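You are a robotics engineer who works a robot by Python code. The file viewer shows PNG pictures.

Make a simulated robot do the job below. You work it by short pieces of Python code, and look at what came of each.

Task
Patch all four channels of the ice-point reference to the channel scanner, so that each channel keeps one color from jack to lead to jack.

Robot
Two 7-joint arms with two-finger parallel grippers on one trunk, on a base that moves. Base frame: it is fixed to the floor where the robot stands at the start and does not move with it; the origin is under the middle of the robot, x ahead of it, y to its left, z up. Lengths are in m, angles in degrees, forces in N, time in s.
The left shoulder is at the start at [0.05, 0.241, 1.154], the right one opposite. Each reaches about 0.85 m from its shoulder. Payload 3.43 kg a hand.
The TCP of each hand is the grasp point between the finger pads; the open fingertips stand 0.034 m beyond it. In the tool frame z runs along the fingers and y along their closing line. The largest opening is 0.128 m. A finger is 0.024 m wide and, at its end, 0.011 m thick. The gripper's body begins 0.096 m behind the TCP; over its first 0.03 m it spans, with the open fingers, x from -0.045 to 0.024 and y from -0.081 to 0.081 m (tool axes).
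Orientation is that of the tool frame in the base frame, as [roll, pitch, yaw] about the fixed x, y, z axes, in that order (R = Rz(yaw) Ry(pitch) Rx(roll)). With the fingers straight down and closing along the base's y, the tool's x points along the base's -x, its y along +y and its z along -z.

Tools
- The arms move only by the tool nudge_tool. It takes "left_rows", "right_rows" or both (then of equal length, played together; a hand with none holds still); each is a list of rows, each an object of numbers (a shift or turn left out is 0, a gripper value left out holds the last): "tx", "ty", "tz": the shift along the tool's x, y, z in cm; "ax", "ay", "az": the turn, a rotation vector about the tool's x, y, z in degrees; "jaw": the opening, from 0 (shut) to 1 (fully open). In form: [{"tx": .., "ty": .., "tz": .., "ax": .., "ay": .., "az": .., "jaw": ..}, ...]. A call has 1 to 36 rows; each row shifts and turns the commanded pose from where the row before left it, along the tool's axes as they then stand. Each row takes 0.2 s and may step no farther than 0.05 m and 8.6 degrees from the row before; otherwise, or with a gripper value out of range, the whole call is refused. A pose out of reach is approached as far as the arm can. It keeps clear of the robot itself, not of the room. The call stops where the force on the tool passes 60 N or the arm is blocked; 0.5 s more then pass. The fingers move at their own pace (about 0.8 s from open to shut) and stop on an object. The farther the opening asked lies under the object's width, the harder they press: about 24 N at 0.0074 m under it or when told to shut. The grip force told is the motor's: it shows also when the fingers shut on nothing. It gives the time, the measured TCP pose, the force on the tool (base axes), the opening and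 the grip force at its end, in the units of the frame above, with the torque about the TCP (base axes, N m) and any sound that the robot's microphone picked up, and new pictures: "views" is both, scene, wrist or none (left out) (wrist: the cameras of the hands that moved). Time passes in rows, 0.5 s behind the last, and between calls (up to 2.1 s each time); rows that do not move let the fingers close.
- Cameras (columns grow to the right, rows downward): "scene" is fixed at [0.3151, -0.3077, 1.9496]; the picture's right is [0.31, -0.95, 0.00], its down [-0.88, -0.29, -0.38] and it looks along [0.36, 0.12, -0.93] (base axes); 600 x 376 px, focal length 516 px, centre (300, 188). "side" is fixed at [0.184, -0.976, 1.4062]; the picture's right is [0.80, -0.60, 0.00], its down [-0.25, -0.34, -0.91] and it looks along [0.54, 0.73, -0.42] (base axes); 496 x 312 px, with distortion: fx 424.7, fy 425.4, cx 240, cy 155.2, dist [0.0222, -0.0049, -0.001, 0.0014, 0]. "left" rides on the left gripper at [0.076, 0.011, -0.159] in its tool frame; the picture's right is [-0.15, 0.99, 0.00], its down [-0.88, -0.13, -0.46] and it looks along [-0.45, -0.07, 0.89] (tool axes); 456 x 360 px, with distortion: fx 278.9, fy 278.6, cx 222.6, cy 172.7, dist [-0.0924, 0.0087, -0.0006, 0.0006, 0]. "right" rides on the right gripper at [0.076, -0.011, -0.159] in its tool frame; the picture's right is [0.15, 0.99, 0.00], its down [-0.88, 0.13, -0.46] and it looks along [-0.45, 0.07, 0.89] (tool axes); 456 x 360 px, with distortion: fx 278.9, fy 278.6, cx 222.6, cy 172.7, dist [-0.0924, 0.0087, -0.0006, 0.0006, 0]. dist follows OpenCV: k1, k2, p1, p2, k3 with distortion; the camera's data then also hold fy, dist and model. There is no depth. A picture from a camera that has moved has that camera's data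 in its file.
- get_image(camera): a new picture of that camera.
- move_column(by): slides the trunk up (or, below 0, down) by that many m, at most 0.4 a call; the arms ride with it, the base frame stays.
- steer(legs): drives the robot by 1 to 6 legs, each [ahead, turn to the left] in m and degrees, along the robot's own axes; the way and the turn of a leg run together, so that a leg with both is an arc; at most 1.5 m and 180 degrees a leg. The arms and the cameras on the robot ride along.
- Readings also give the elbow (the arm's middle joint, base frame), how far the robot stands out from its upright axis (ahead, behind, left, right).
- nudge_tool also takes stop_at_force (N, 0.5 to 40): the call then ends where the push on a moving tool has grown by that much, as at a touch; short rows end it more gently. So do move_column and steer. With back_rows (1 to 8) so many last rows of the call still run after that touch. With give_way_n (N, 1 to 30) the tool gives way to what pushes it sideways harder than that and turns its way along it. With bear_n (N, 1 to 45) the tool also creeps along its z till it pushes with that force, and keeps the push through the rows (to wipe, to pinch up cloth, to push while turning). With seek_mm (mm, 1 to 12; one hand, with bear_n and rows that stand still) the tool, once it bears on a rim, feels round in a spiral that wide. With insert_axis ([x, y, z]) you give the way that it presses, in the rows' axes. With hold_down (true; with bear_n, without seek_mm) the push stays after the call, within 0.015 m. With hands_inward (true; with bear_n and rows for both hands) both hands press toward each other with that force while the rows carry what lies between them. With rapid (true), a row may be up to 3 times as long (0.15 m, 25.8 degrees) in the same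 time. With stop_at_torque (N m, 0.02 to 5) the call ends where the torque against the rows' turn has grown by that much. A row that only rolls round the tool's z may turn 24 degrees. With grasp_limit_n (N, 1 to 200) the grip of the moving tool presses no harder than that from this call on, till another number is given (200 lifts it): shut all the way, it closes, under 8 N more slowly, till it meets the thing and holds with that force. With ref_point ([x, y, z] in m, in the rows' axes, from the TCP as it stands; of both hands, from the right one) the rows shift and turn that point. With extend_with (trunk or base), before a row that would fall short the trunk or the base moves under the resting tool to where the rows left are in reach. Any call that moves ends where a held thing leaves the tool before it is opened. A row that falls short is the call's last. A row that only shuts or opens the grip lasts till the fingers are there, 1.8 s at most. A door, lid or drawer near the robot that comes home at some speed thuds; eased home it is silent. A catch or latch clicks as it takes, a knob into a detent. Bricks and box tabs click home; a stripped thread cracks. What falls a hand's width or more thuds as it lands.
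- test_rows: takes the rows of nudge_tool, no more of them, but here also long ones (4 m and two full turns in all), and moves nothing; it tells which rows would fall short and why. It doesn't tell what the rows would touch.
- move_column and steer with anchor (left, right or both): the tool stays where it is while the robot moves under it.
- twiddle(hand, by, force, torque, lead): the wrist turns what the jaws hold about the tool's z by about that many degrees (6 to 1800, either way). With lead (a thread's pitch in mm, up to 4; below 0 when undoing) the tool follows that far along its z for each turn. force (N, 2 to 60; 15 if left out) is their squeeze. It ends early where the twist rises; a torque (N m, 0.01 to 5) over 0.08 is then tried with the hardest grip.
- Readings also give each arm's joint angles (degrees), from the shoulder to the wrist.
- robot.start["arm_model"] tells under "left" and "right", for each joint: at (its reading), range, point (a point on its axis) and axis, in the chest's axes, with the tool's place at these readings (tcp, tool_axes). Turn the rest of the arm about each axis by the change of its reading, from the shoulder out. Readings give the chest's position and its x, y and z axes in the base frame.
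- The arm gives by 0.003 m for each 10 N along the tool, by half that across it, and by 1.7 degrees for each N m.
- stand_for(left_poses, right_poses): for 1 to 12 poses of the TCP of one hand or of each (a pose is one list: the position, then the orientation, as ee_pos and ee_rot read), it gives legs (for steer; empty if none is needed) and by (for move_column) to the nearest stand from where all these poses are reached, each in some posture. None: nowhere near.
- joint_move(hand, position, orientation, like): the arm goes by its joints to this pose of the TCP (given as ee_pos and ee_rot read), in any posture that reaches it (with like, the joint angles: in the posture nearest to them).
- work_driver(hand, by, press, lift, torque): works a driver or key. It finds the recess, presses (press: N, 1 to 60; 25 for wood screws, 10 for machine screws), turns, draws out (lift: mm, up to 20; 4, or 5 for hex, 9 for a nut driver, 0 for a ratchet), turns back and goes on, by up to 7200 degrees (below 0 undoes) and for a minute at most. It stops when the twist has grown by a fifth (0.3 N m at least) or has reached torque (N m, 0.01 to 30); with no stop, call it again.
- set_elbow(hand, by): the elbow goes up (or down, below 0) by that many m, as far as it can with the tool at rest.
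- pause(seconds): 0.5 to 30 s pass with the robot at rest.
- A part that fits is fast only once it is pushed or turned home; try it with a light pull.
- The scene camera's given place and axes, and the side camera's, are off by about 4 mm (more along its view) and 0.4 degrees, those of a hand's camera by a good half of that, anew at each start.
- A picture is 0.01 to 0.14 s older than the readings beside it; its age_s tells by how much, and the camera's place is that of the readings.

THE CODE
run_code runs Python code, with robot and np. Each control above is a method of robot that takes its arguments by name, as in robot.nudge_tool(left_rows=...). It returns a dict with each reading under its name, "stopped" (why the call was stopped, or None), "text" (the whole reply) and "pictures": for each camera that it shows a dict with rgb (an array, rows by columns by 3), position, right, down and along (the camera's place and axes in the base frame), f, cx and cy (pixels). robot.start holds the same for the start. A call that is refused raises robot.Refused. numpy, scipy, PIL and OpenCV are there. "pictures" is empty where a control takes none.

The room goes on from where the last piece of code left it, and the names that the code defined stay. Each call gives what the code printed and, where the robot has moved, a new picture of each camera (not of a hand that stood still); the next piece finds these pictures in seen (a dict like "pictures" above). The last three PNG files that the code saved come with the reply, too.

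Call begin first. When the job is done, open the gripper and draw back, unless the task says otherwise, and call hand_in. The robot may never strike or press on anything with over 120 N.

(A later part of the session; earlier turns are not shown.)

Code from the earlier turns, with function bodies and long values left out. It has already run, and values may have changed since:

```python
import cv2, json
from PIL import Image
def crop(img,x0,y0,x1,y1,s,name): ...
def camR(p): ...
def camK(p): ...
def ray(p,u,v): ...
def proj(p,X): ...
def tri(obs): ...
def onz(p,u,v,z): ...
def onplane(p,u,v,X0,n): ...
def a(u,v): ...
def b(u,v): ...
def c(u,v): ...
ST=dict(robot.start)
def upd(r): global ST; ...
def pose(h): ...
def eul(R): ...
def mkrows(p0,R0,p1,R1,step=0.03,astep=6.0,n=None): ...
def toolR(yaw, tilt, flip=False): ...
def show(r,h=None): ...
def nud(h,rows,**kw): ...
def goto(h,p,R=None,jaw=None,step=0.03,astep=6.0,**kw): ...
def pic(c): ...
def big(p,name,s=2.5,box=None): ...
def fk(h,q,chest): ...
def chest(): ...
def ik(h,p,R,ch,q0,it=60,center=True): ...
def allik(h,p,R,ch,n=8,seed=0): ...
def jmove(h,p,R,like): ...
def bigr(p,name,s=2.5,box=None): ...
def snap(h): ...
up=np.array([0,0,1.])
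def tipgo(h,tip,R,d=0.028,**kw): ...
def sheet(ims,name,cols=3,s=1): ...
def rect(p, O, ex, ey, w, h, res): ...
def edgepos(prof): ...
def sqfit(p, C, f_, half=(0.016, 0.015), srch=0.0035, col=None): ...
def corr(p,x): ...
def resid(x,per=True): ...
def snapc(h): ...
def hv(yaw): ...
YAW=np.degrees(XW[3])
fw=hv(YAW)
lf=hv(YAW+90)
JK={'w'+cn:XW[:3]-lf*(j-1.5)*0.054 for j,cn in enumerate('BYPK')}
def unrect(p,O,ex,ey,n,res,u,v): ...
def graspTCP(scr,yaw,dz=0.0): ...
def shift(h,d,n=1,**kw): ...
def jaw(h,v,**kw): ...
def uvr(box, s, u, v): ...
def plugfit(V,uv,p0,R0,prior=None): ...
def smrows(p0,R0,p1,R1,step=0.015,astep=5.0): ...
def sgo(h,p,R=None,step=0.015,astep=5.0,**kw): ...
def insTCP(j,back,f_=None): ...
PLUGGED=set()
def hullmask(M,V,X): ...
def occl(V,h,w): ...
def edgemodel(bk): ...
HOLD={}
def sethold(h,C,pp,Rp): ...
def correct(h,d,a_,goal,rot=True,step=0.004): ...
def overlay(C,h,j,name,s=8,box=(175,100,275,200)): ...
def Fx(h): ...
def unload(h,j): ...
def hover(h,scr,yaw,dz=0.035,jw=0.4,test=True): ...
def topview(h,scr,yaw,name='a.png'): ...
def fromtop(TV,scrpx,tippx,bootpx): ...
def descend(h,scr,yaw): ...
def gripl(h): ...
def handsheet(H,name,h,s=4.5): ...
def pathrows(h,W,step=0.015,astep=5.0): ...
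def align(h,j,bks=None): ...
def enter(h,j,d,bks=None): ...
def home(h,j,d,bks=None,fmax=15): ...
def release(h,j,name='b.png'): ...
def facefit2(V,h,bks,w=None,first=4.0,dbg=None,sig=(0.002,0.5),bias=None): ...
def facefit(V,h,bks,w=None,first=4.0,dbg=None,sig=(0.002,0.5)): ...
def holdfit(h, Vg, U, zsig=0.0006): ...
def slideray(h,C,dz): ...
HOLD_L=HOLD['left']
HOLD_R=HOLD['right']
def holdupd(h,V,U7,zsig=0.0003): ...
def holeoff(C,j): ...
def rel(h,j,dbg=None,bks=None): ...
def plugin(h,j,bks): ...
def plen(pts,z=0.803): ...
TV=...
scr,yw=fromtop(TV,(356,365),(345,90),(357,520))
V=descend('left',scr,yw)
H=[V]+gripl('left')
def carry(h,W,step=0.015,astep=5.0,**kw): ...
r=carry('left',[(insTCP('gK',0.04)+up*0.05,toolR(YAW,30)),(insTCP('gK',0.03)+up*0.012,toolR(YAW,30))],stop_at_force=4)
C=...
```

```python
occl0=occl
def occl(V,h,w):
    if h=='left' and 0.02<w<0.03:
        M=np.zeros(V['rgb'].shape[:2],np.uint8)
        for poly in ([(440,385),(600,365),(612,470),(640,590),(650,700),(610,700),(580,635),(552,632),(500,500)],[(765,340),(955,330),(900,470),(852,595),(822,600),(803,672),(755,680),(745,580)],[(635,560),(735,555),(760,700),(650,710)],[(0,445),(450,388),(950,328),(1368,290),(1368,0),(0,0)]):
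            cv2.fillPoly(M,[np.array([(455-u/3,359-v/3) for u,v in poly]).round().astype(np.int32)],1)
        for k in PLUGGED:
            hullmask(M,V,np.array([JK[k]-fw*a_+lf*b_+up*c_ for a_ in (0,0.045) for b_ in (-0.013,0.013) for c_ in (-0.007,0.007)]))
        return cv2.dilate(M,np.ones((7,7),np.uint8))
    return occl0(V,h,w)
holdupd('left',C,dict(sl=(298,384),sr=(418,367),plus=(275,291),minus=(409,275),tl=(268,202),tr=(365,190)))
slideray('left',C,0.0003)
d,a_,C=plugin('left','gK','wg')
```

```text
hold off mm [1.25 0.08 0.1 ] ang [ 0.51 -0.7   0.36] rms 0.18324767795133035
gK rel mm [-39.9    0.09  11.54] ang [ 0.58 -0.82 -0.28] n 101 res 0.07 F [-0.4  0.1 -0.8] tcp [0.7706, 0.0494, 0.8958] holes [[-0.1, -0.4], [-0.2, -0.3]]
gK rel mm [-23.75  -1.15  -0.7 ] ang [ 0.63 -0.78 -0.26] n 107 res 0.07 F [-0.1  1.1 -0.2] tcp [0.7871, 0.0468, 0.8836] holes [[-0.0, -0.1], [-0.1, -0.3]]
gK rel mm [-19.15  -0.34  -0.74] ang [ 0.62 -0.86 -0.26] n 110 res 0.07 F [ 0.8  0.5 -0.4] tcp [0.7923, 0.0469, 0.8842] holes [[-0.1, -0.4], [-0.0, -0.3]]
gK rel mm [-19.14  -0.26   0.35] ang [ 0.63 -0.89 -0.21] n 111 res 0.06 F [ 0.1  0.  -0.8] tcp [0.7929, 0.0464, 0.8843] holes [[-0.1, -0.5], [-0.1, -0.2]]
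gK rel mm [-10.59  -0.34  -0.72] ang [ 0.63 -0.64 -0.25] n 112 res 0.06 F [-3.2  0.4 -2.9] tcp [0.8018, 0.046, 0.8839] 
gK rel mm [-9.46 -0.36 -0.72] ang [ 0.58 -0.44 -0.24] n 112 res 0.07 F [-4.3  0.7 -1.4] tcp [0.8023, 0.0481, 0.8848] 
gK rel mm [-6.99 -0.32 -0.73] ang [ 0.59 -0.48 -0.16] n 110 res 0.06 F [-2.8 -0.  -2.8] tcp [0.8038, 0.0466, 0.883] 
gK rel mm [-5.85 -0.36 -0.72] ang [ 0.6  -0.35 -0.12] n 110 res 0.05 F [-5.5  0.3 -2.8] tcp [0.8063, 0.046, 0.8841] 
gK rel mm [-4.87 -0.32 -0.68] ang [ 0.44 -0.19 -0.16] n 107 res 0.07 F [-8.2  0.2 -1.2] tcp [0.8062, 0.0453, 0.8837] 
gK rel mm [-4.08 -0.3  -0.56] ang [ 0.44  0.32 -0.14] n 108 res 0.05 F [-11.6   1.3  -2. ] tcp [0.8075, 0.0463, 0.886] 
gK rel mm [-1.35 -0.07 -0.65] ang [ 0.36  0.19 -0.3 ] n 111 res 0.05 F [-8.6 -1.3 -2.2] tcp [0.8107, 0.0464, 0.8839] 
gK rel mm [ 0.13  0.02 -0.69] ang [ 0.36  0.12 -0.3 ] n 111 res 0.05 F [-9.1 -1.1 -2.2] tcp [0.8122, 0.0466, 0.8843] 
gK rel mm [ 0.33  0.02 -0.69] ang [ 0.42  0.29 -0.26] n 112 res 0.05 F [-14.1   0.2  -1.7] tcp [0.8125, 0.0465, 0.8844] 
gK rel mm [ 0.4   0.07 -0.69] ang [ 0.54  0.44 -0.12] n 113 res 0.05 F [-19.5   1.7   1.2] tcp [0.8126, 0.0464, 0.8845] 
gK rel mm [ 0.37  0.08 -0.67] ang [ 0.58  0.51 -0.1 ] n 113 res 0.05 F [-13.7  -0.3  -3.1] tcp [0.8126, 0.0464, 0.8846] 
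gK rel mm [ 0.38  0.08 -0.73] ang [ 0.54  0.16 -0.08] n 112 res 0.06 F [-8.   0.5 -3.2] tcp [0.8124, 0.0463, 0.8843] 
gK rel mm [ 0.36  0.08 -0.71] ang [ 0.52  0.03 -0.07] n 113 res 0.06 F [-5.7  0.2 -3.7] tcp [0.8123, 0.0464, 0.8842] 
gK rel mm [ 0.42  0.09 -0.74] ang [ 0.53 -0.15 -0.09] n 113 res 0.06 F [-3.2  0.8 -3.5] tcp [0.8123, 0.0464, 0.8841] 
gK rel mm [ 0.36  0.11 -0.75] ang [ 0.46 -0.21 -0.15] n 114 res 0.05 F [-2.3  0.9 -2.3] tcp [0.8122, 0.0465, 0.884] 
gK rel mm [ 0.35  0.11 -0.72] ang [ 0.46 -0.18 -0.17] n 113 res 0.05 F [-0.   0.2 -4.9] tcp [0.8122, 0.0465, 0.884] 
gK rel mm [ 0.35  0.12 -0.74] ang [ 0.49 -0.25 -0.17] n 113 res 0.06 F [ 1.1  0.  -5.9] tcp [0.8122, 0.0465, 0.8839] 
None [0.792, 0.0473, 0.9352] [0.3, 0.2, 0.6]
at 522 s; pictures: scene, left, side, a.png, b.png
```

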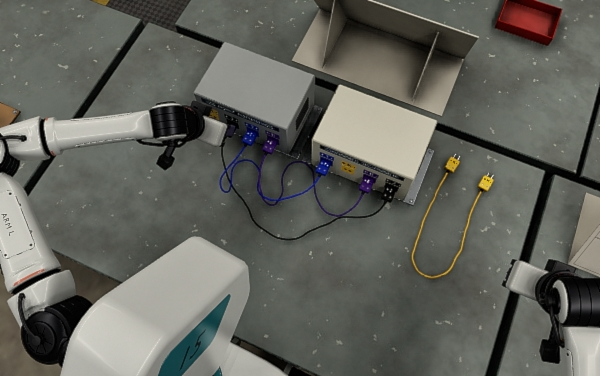

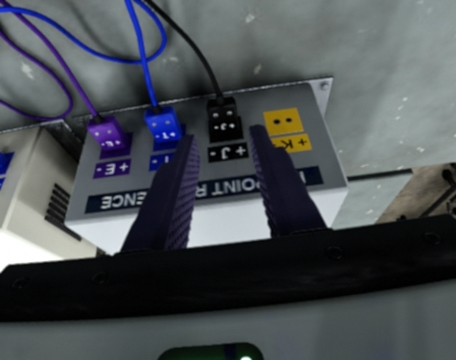

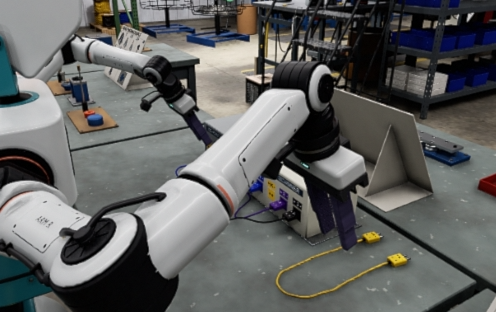

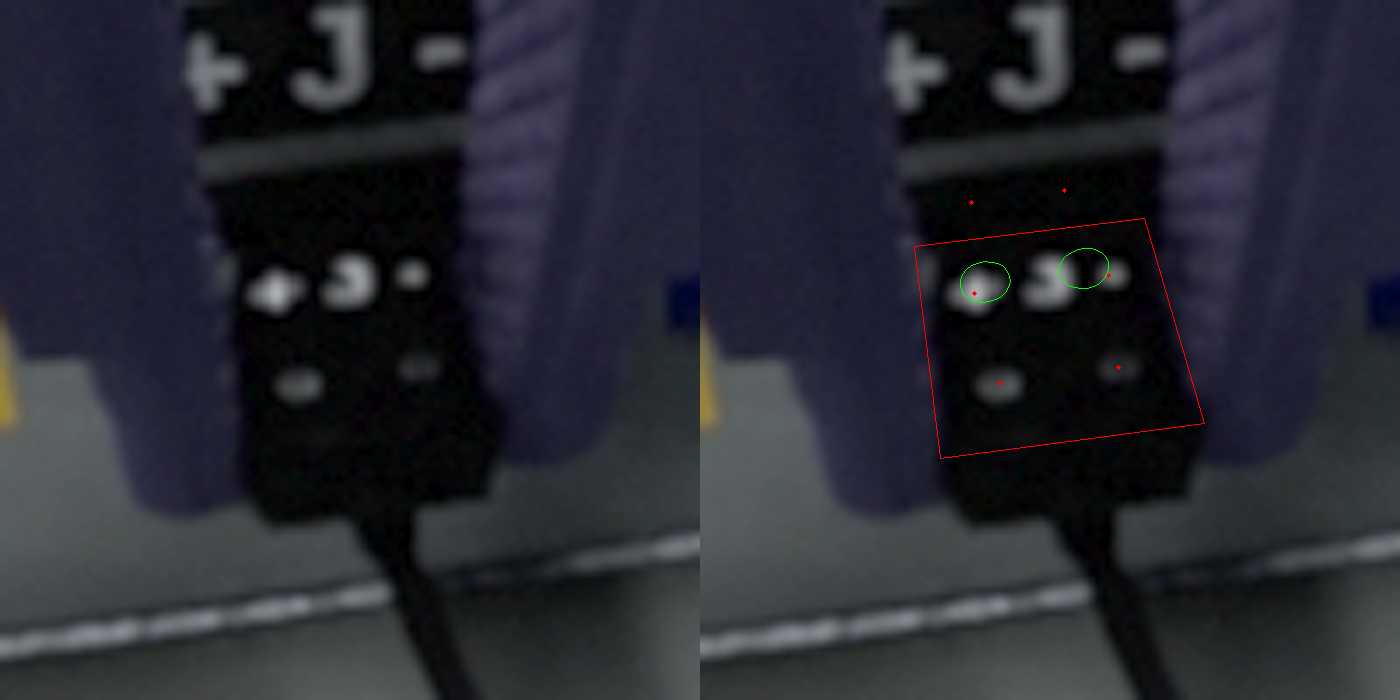

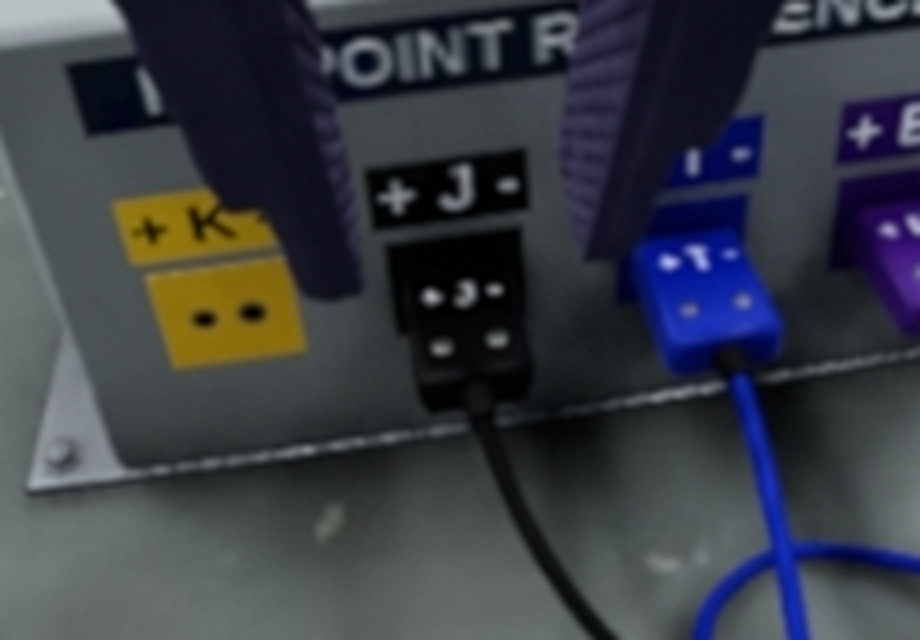

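```python
r=goto('left',[0.72,0.10,1.02],toolR(YAW,25));r=goto('left',[0.62,0.17,1.05],toolR(YAW,20));show(r,'left')
ap=onz(seen['scene'],431,277,0.803);print(ap)
r=goto('right',[0.64,-0.55,1.0],toolR(-60,10),jaw=0.3)
r=goto('right',[ap[0]-0.005,ap[1],0.90],toolR(-96,0));show(r,'right')
V=snapc('right');O_=np.array([ap[0],ap[1],0.7995])
Image.fromarray(rect(V,O_,np.array([0,-1.,0]),np.array([1.,0,0]),0.2,0.2,0.00025)).save('a.png')
```

```text
time 524.9; stopped None; 
left pos [0.6205, 0.1731, 1.0499] rot [179.9, 20.0, 173.8] F [-0.5, 0.6, 0.6] M [0.01, 0.04, -0.01] w 0.0375 0.0 
   q [140.8, 83.3, -105.1, 125.6, -78.4, 100.9, -136.0] elb [0.3724, 0.3896, 1.135]
   EXTRA: ["left joints allow a turn about the tool's z of: [30.0, -300.0]"]
[ 0.6488 -0.5079  0.803 ]
time 529.2; stopped None; 
right pos [0.6433, -0.5067, 0.8982] rot [-180.0, 0.1, 84.4] F [-0.2, -0.6, -0.5] M [0.0, 0.01, -0.01] w 0.0385 0.1 
   q [119.0, 52.4, -122.8, 97.4, -73.9, 79.3, -53.5] elb [0.3795, -0.6427, 1.1871]
   EXTRA: ["right joints allow a turn about the tool's z of: [230.0, -120.0]"]
at 530 s; pictures: scene, right, left, side, a.png
```

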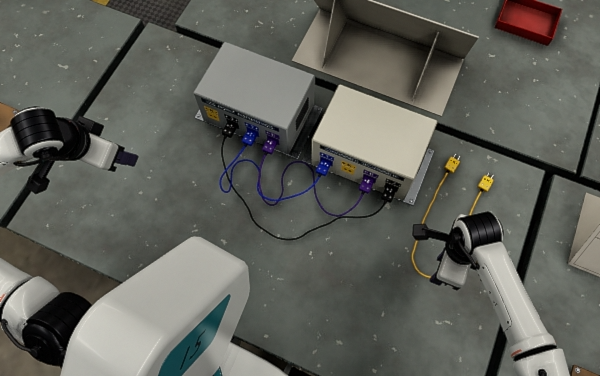

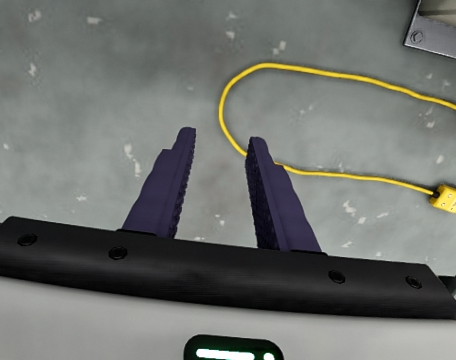

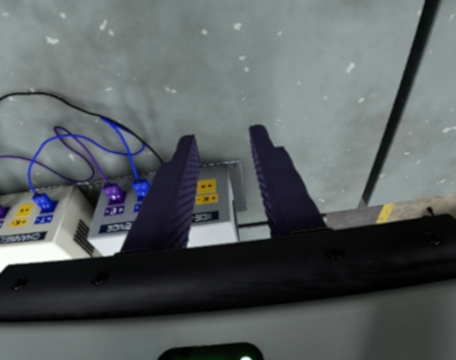

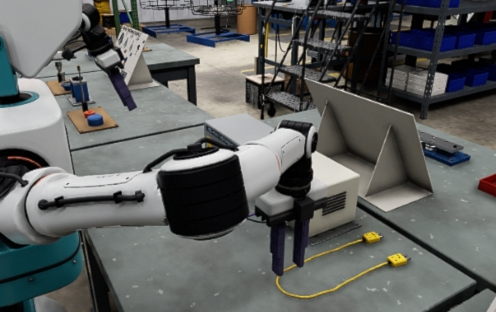

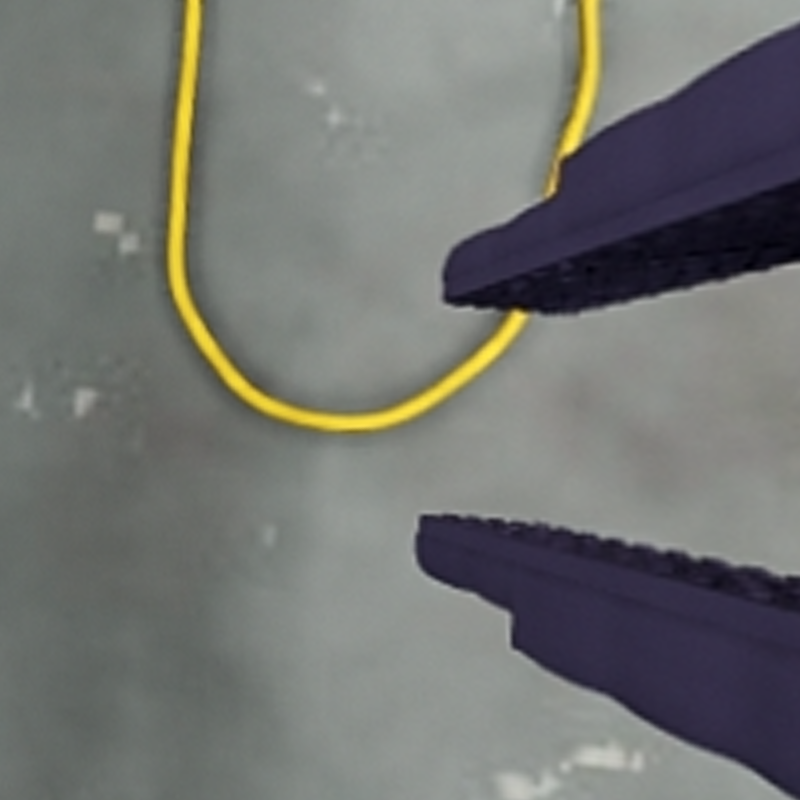

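```python
R=toolR(-93,0)
r=goto('right',[0.643,-0.498,0.85],R,jaw=0.2,step=0.015)
r=goto('right',[0.643,-0.498,0.841],R,step=0.005)
r=shift('right',[0,0,-0.012],12,stop_at_force=3);print(r['right_ee_pos'])
r=shift('right',[0,0,0.0005])
r=jaw('right',0.0,grasp_limit_n=10);show(r,'right')
shift('right',[0,0,0.003],4);V1=snapc('right')
p0,R0=pose('right');r=sgo('right',p0+np.array([-0.15,-0.02,0]),step=0.005,stop_at_force=4);show(r,'right')
V2=snapc('right');sheet([V1['rgb'][::-1,::-1],V2['rgb'][::-1,::-1]],'a.png',2,1.5)
```

```text
STOPPED stopped in row 9 (right hand): the force on the tool changed by as much as was asked; the commanded pose now lies on the row's line, as far along as the tool got
[0.6435, -0.4986, 0.8332]
time 537.1; stopped None; 
right pos [0.6425, -0.4969, 0.835] rot [-179.7, -0.1, 87.1] F [-0.6, 0.6, 0.1] M [-0.02, 0.02, 0.0] w 0.0034 10.6 
   q [110.4, 51.5, -123.1, 98.1, -79.0, 72.0, -53.6] elb [0.392, -0.6403, 1.1597]
   EXTRA: ["right joints allow a turn about the tool's z of: [230.0, -120.0]"]
time 546.1; stopped None; 
right pos [0.4916, -0.5174, 0.8371] rot [-179.7, -0.1, 87.1] F [0.2, -0.7, 0.9] M [-0.01, -0.01, -0.02] w 0.0034 10.4 
   q [113.8, 81.3, -121.5, 129.7, -92.0, 81.7, -47.2] elb [0.2532, -0.6922, 1.1179]
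   EXTRA: ["right joints allow a turn about the tool's z of: [210.0, -120.0]"]
at 547 s; pictures: scene, right, side, a.png
```

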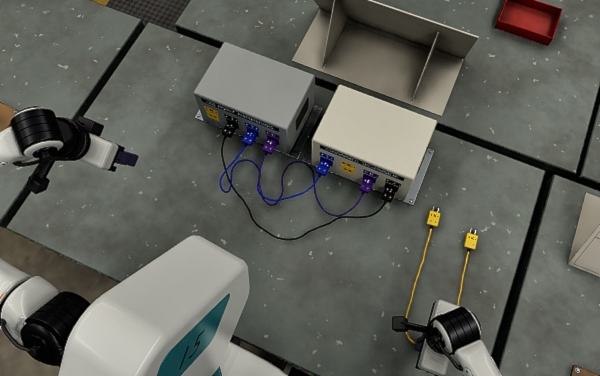

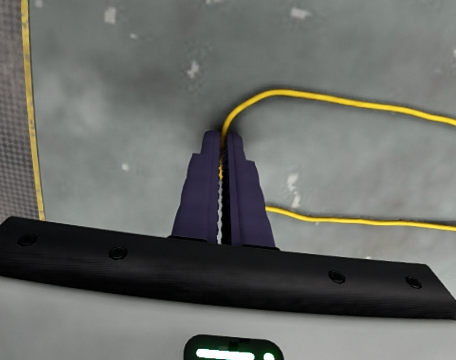

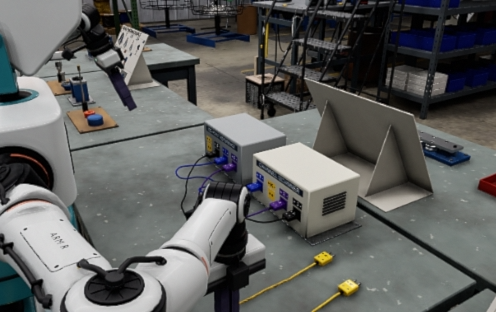

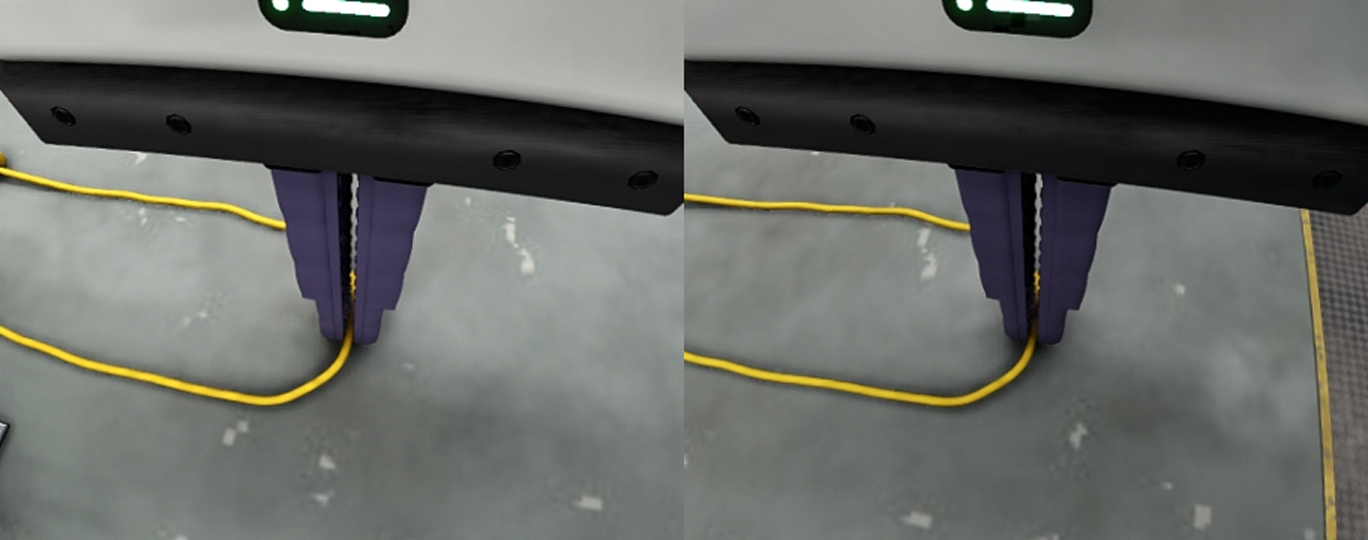

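```python
shift('right',[0,0,-0.002],3)
r=jaw('right',0.2,grasp_limit_n=200)
r=shift('right',[0,0,0.09],6)
def scene_plug(front,back):
    A_=onz(seen['scene'],*front,0.808);B_=onz(seen['scene'],*back,0.808);y=np.degrees(np.arctan2(*(A_-B_)[[1,0]]))
    return B_+hv(y)*0.012+np.array([-0.003,0.003,0]),y
s1,y1=scene_plug((436,206),(431.5,226));s2,y2=scene_plug((474,228),(469,250));print(s1,y1,s2,y2)
r=goto('right',[0.60,-0.50,0.95],toolR(-45,15),jaw=0.4)
r=goto('right',[0.73,-0.50,0.93],toolR(y1,30))
r=hover('right',s1,y1)
if r: show(r,'right');TV=topview('right',s1,y1)
```

```text
[ 0.7738 -0.479   0.808 ] 0.739237877506401 [ 0.744 -0.573  0.808] -1.0073767738365513
time 555.2; stopped None; 
right pos [0.7622, -0.4777, 0.8717] rot [179.7, 30.1, -179.5] F [-0.5, 0.0, 0.1] M [0.01, -0.01, 0.02] w 0.0517 0.0 
   q [105.5, 51.7, -115.4, 99.5, -104.5, 52.7, -133.4] elb [0.3976, -0.6414, 1.149]
   EXTRA: ["right joints allow a turn about the tool's z of: [310.0, -40.0]"]
at 556 s; pictures: scene, right, side, a.png
```

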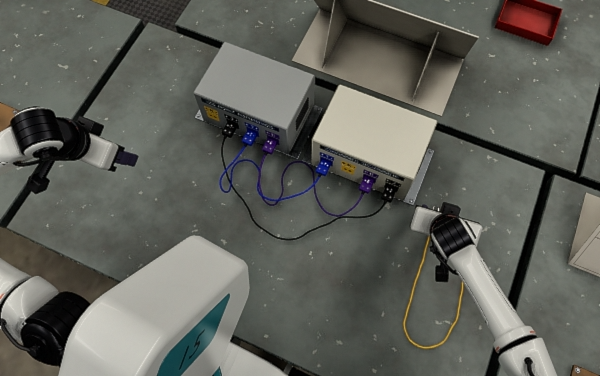

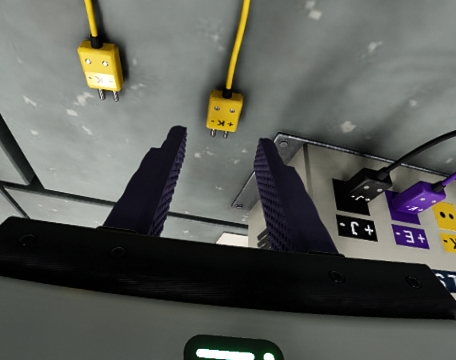

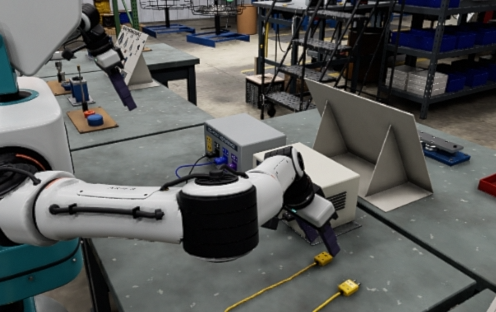

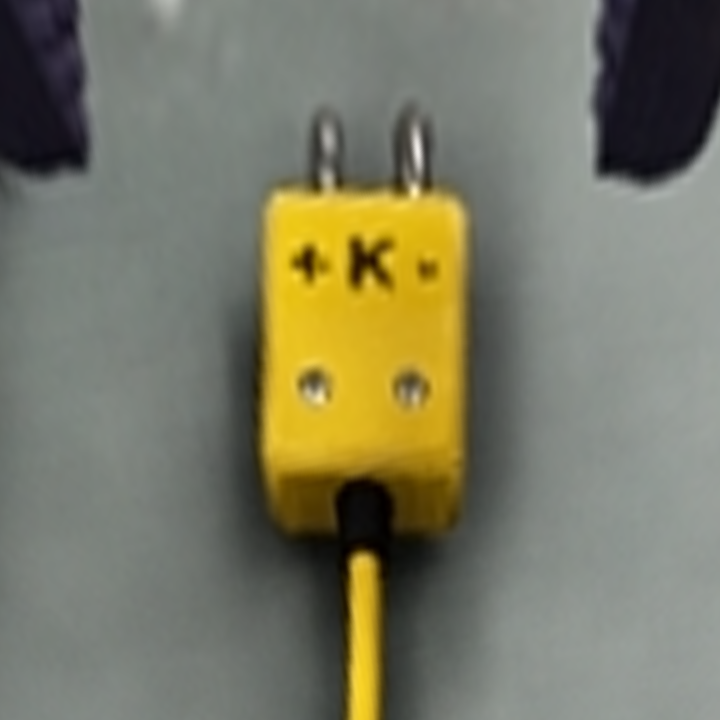

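```python
scr,yw=fromtop(TV,(362,387),(370,104),(364,552));print(scr,yw)
V=descend('right',scr,yw)
H=[V]+gripl('right');handsheet(H,'a.png','right')
for sp,yy in (([0.54,-0.17],60),([0.54,-0.15],45),([0.54,-0.17],75)):
    R=toolR(yy,30);p=graspTCP(sp,yy,0.003)
    for h in ('right','left'):
        q,e,m,el=ik(h,p,R,chest(),ST[h+'_joint angles']);print(sp,yy,h,q.round(0),round(e,4),round(m),el)
```

```text
[ 0.7704 -0.4794  0.8105] -0.02807043740477866
STOPPED stopped in row 8 (right hand): the force on the tool changed by as much as was asked; the commanded pose now lies on the row's line, as far along as the tool got
touch True [0.7609, -0.4789, 0.8351] [-179.6, 30.1, -179.7] aim [ 0.7614 -0.4793  0.8361]
w 0.0245 24.6 [-0.2, 0.8, 0.5]
w 0.0245 24.4 [0.9, -0.1, -0.4]
[0.54, -0.17] 60 right [  93.   34. -107.  134. -119.   54. -138.] 0.0 10 [ 0.4761 -0.5728  1.1088]
[0.54, -0.17] 60 left [ 105.  -12. -112.  100.  -81.   93.   -5.] 0.0 11 [ 0.5696 -0.0264  1.1724]
[0.54, -0.15] 45 right [  90.   24. -104.  135. -128.   66. -113.] 0.0 9 [ 0.5033 -0.5306  1.0953]
[0.54, -0.15] 45 left [ 108.   -9. -113.  112.  -88.   90.  -11.] 0.0 14 [ 0.5732 -0.0076  1.1865]
[0.54, -0.17] 75 right [  99.   34. -112.  129. -104.   43. -163.] 0.0 9 [ 0.4714 -0.576   1.1345]
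[0.54, -0.17] 75 left [ 103.  -12. -112.   94.  -76.   95.    2.] 0.0 11 [ 0.5718 -0.0262  1.1635]
at 567 s; pictures: scene, right, side, a.png
```

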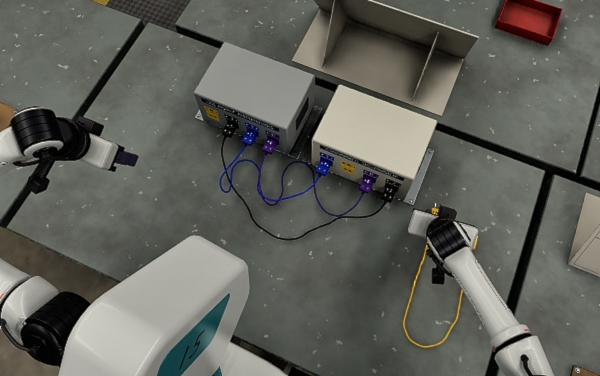

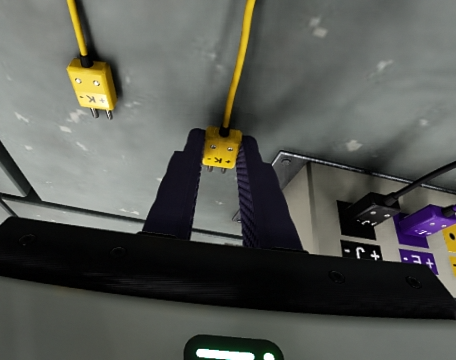

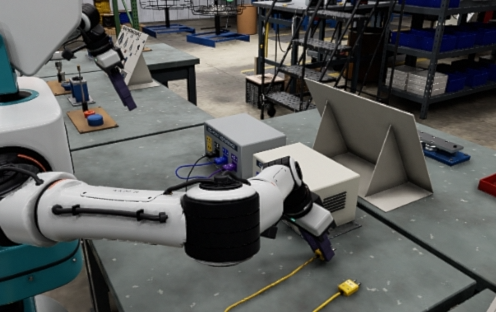

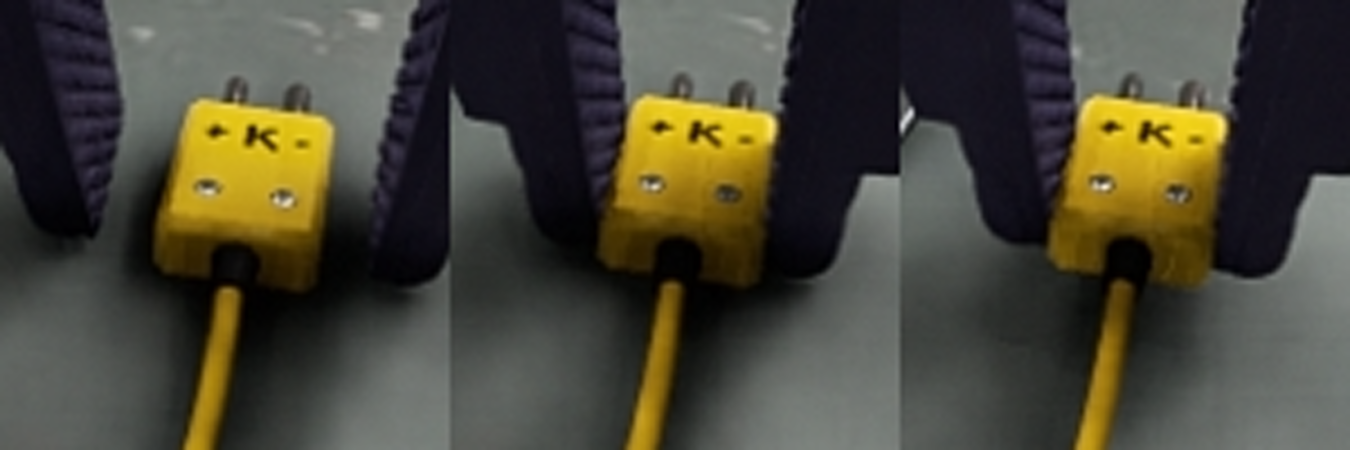

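```python
sp=[0.545,-0.16];yy=58
r=carry('right',[([0.74,-0.475,0.90],toolR(0,30)),([0.63,-0.33,0.91],toolR(30,30)),(graspTCP(sp,yy,0.04),toolR(yy,30)),(graspTCP(sp,yy,0.009),toolR(yy,30))])
if r:
    r=shift('right',[0,0,-0.012],12,stop_at_force=3);print(r['right_ee_pos'])
    r=jaw('right',0.33);p0,R0=pose('right');r=sgo('right',p0+up*0.07)
    V=snapc('right');bigr(V,'b.png',2)
    r=goto('right',[0.66,-0.45,0.96],toolR(15,30),jaw=0.4)
    r=goto('right',[0.71,-0.57,0.93],toolR(y2,30))
    s2,y2=s2,y2
```

```text
[0.7418, -0.4759, 0.8998] [179.8, 30.2, 180.0] [108.4, 55.0, -113.0, 105.1, -103.9, 57.8, -132.0] [-0.5, 0.3, -0.4] 0.0245
[0.6301, -0.328, 0.9129] [179.9, 29.7, -150.2] [112.0, 53.8, -110.9, 129.1, -101.6, 56.3, -137.4] [0.5, -1.4, -0.1] 0.0245
[0.5408, -0.1682, 0.8737] [-179.8, 29.9, -121.9] [103.9, 29.5, -108.7, 134.1, -112.2, 50.9, -132.0] [0.1, 0.8, 0.0] 0.0245
[0.5393, -0.1684, 0.8409] [179.6, 30.2, -122.2] [98.9, 29.2, -111.5, 133.5, -119.9, 50.0, -129.8] [0.1, -0.9, 0.0] 0.0245
STOPPED stopped in row 8 (right hand): the force on the tool changed by as much as was asked; the commanded pose now lies on the row's line, as far along as the tool got
[0.5387, -0.1683, 0.8347]
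at 588 s; pictures: scene, right, side, b.png
```

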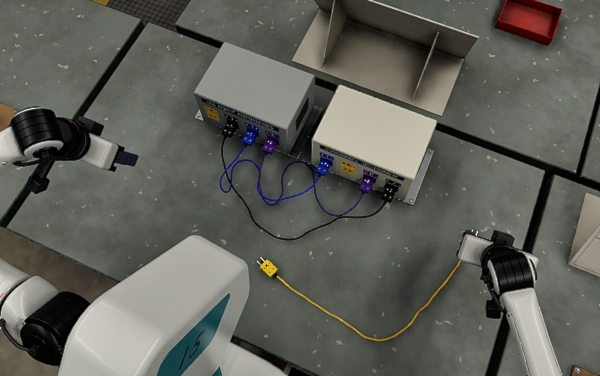

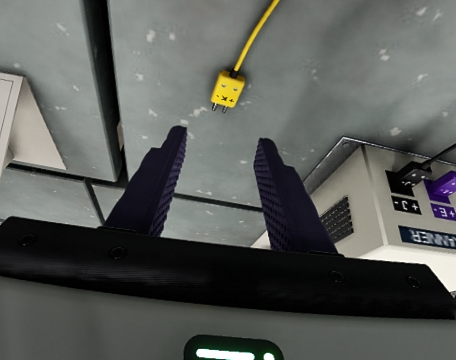

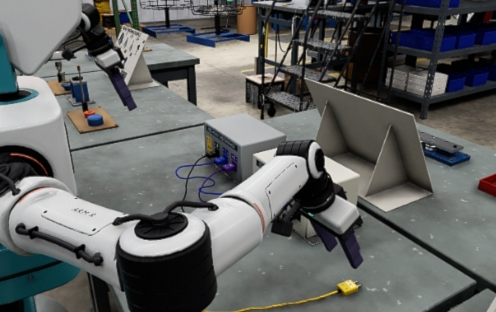

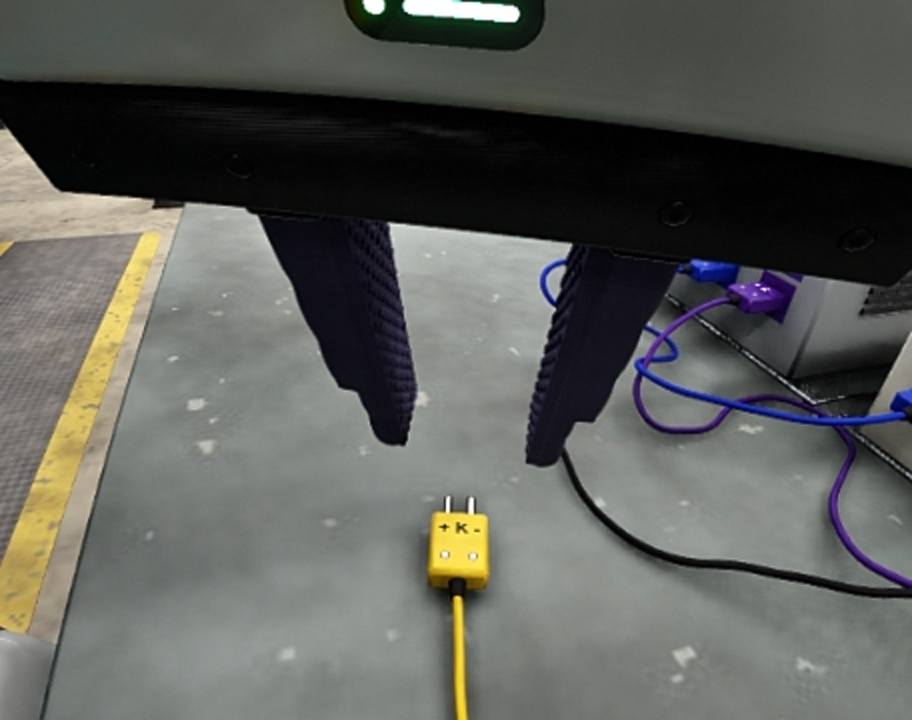

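```python
V=snapc('right');A_=onz(V,219,112,0.8045);B_=onz(V,235,71,0.8045);y2=np.degrees(np.arctan2(*(A_-B_)[[1,0]]));s2=onz(V,229.5,86,0.8105);print(s2,y2)
r=hover('right',s2,y2)
if r: show(r,'right');TV=topview('right',s2,y2)
```

```text
[ 0.7401 -0.5711  0.8105] -9.995200353915067
time 589.3; stopped None; 
right pos [0.7298, -0.5719, 0.8713] rot [180.0, 30.3, 170.1] F [-0.1, 0.6, 0.4] M [0.0, 0.0, -0.01] w 0.0514 0.0 
   q [106.0, 63.6, -115.5, 101.2, -107.2, 55.2, -133.1] elb [0.3457, -0.6723, 1.1372]
   EXTRA: ["right joints allow a turn about the tool's z of: [310.0, -40.0]"]
at 590 s; pictures: scene, right, side, a.png
```

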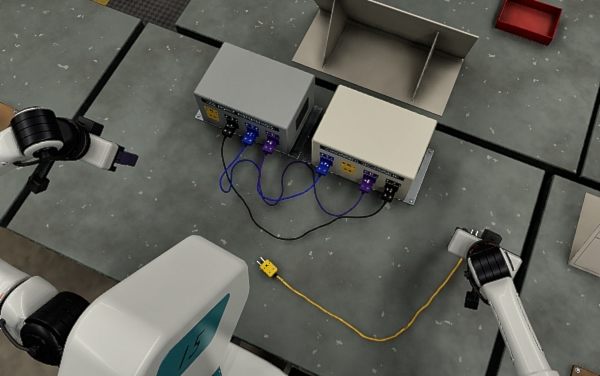

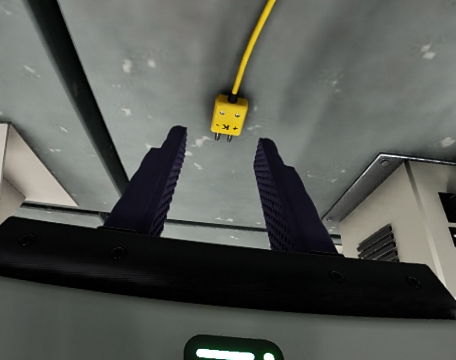

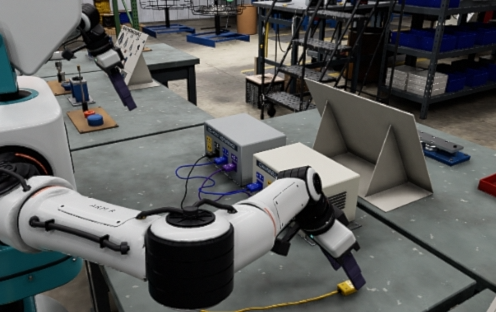

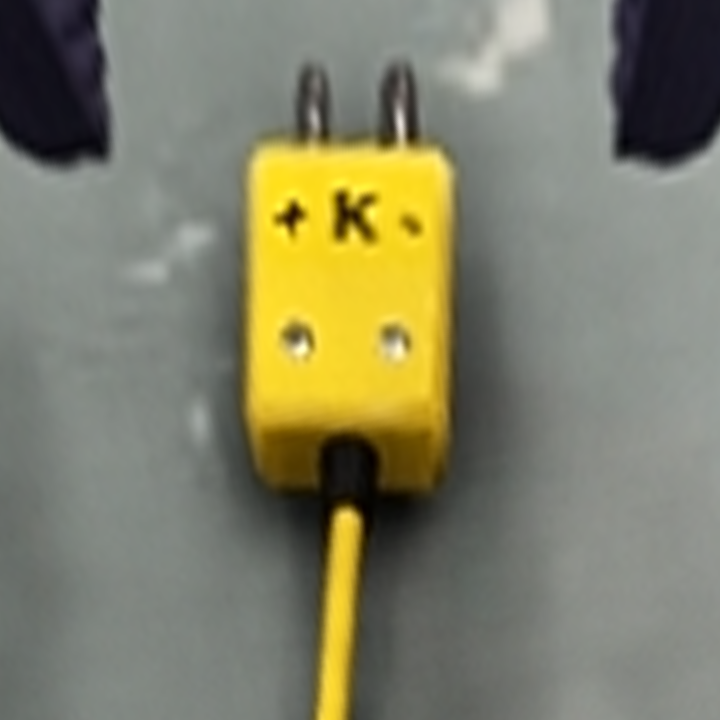

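```python
scr,yw=fromtop(TV,(346,341),(357,62),(348,508));print(scr,yw)
V=descend('right',scr,yw)
H=[V]+gripl('right');handsheet(H,'b.png','right')
HOLD['right']=HOLD_R
r=carry('right',[([0.72,-0.55,0.92],toolR(-10,30)),([0.70,-0.28,0.95],toolR(YAW,30)),(insTCP('wY',0.03)+up*0.012,toolR(YAW,30))],stop_at_force=4)
if r:
    d,a_,C=rel('right','wY',dbg='c.png',bks='wg');overlay(C,'right','wY','a.png',7)
```

```text
[ 0.7427 -0.5698  0.8105] -11.151236315698384
STOPPED stopped in row 11 (right hand): the force on the tool changed by as much as was asked; the commanded pose now lies on the row's line, as far along as the tool got
touch True [0.7328, -0.5657, 0.8355] [-179.6, 29.9, 168.6] aim [ 0.7338 -0.5681  0.8361]
w 0.0246 23.5 [0.2, -0.4, 0.8]
w 0.0246 24.4 [-0.2, 0.1, -0.3]
[0.7203, -0.5499, 0.9206] [-179.6, 30.0, 170.1] [110.0, 63.8, -110.8, 105.4, -104.6, 63.9, -131.7] [0.5, 0.1, -0.1] 0.0246
[0.6989, -0.2817, 0.9502] [179.4, 30.0, 173.3] [111.9, 28.3, -104.2, 112.2, -103.7, 75.1, -94.2] [0.5, -0.2, -0.5] 0.0246
[0.7375, -0.2473, 0.8972] [-179.8, 30.3, 174.2] [104.8, 19.0, -107.3, 101.5, -109.7, 71.3, -93.4] [0.6, -0.2, -0.4] 0.0246
wY rel mm [-43.42   1.36  13.13] ang [ 0.57 -0.65  0.12] n 87 res 0.1 F [0.6 0.3 0.1] tcp [0.7391, -0.2477, 0.8969] holes [[-0.2, -0.0], [-0.1, 0.4]]
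at 620 s; pictures: scene, right, side, b.png, c.png, a.png
```

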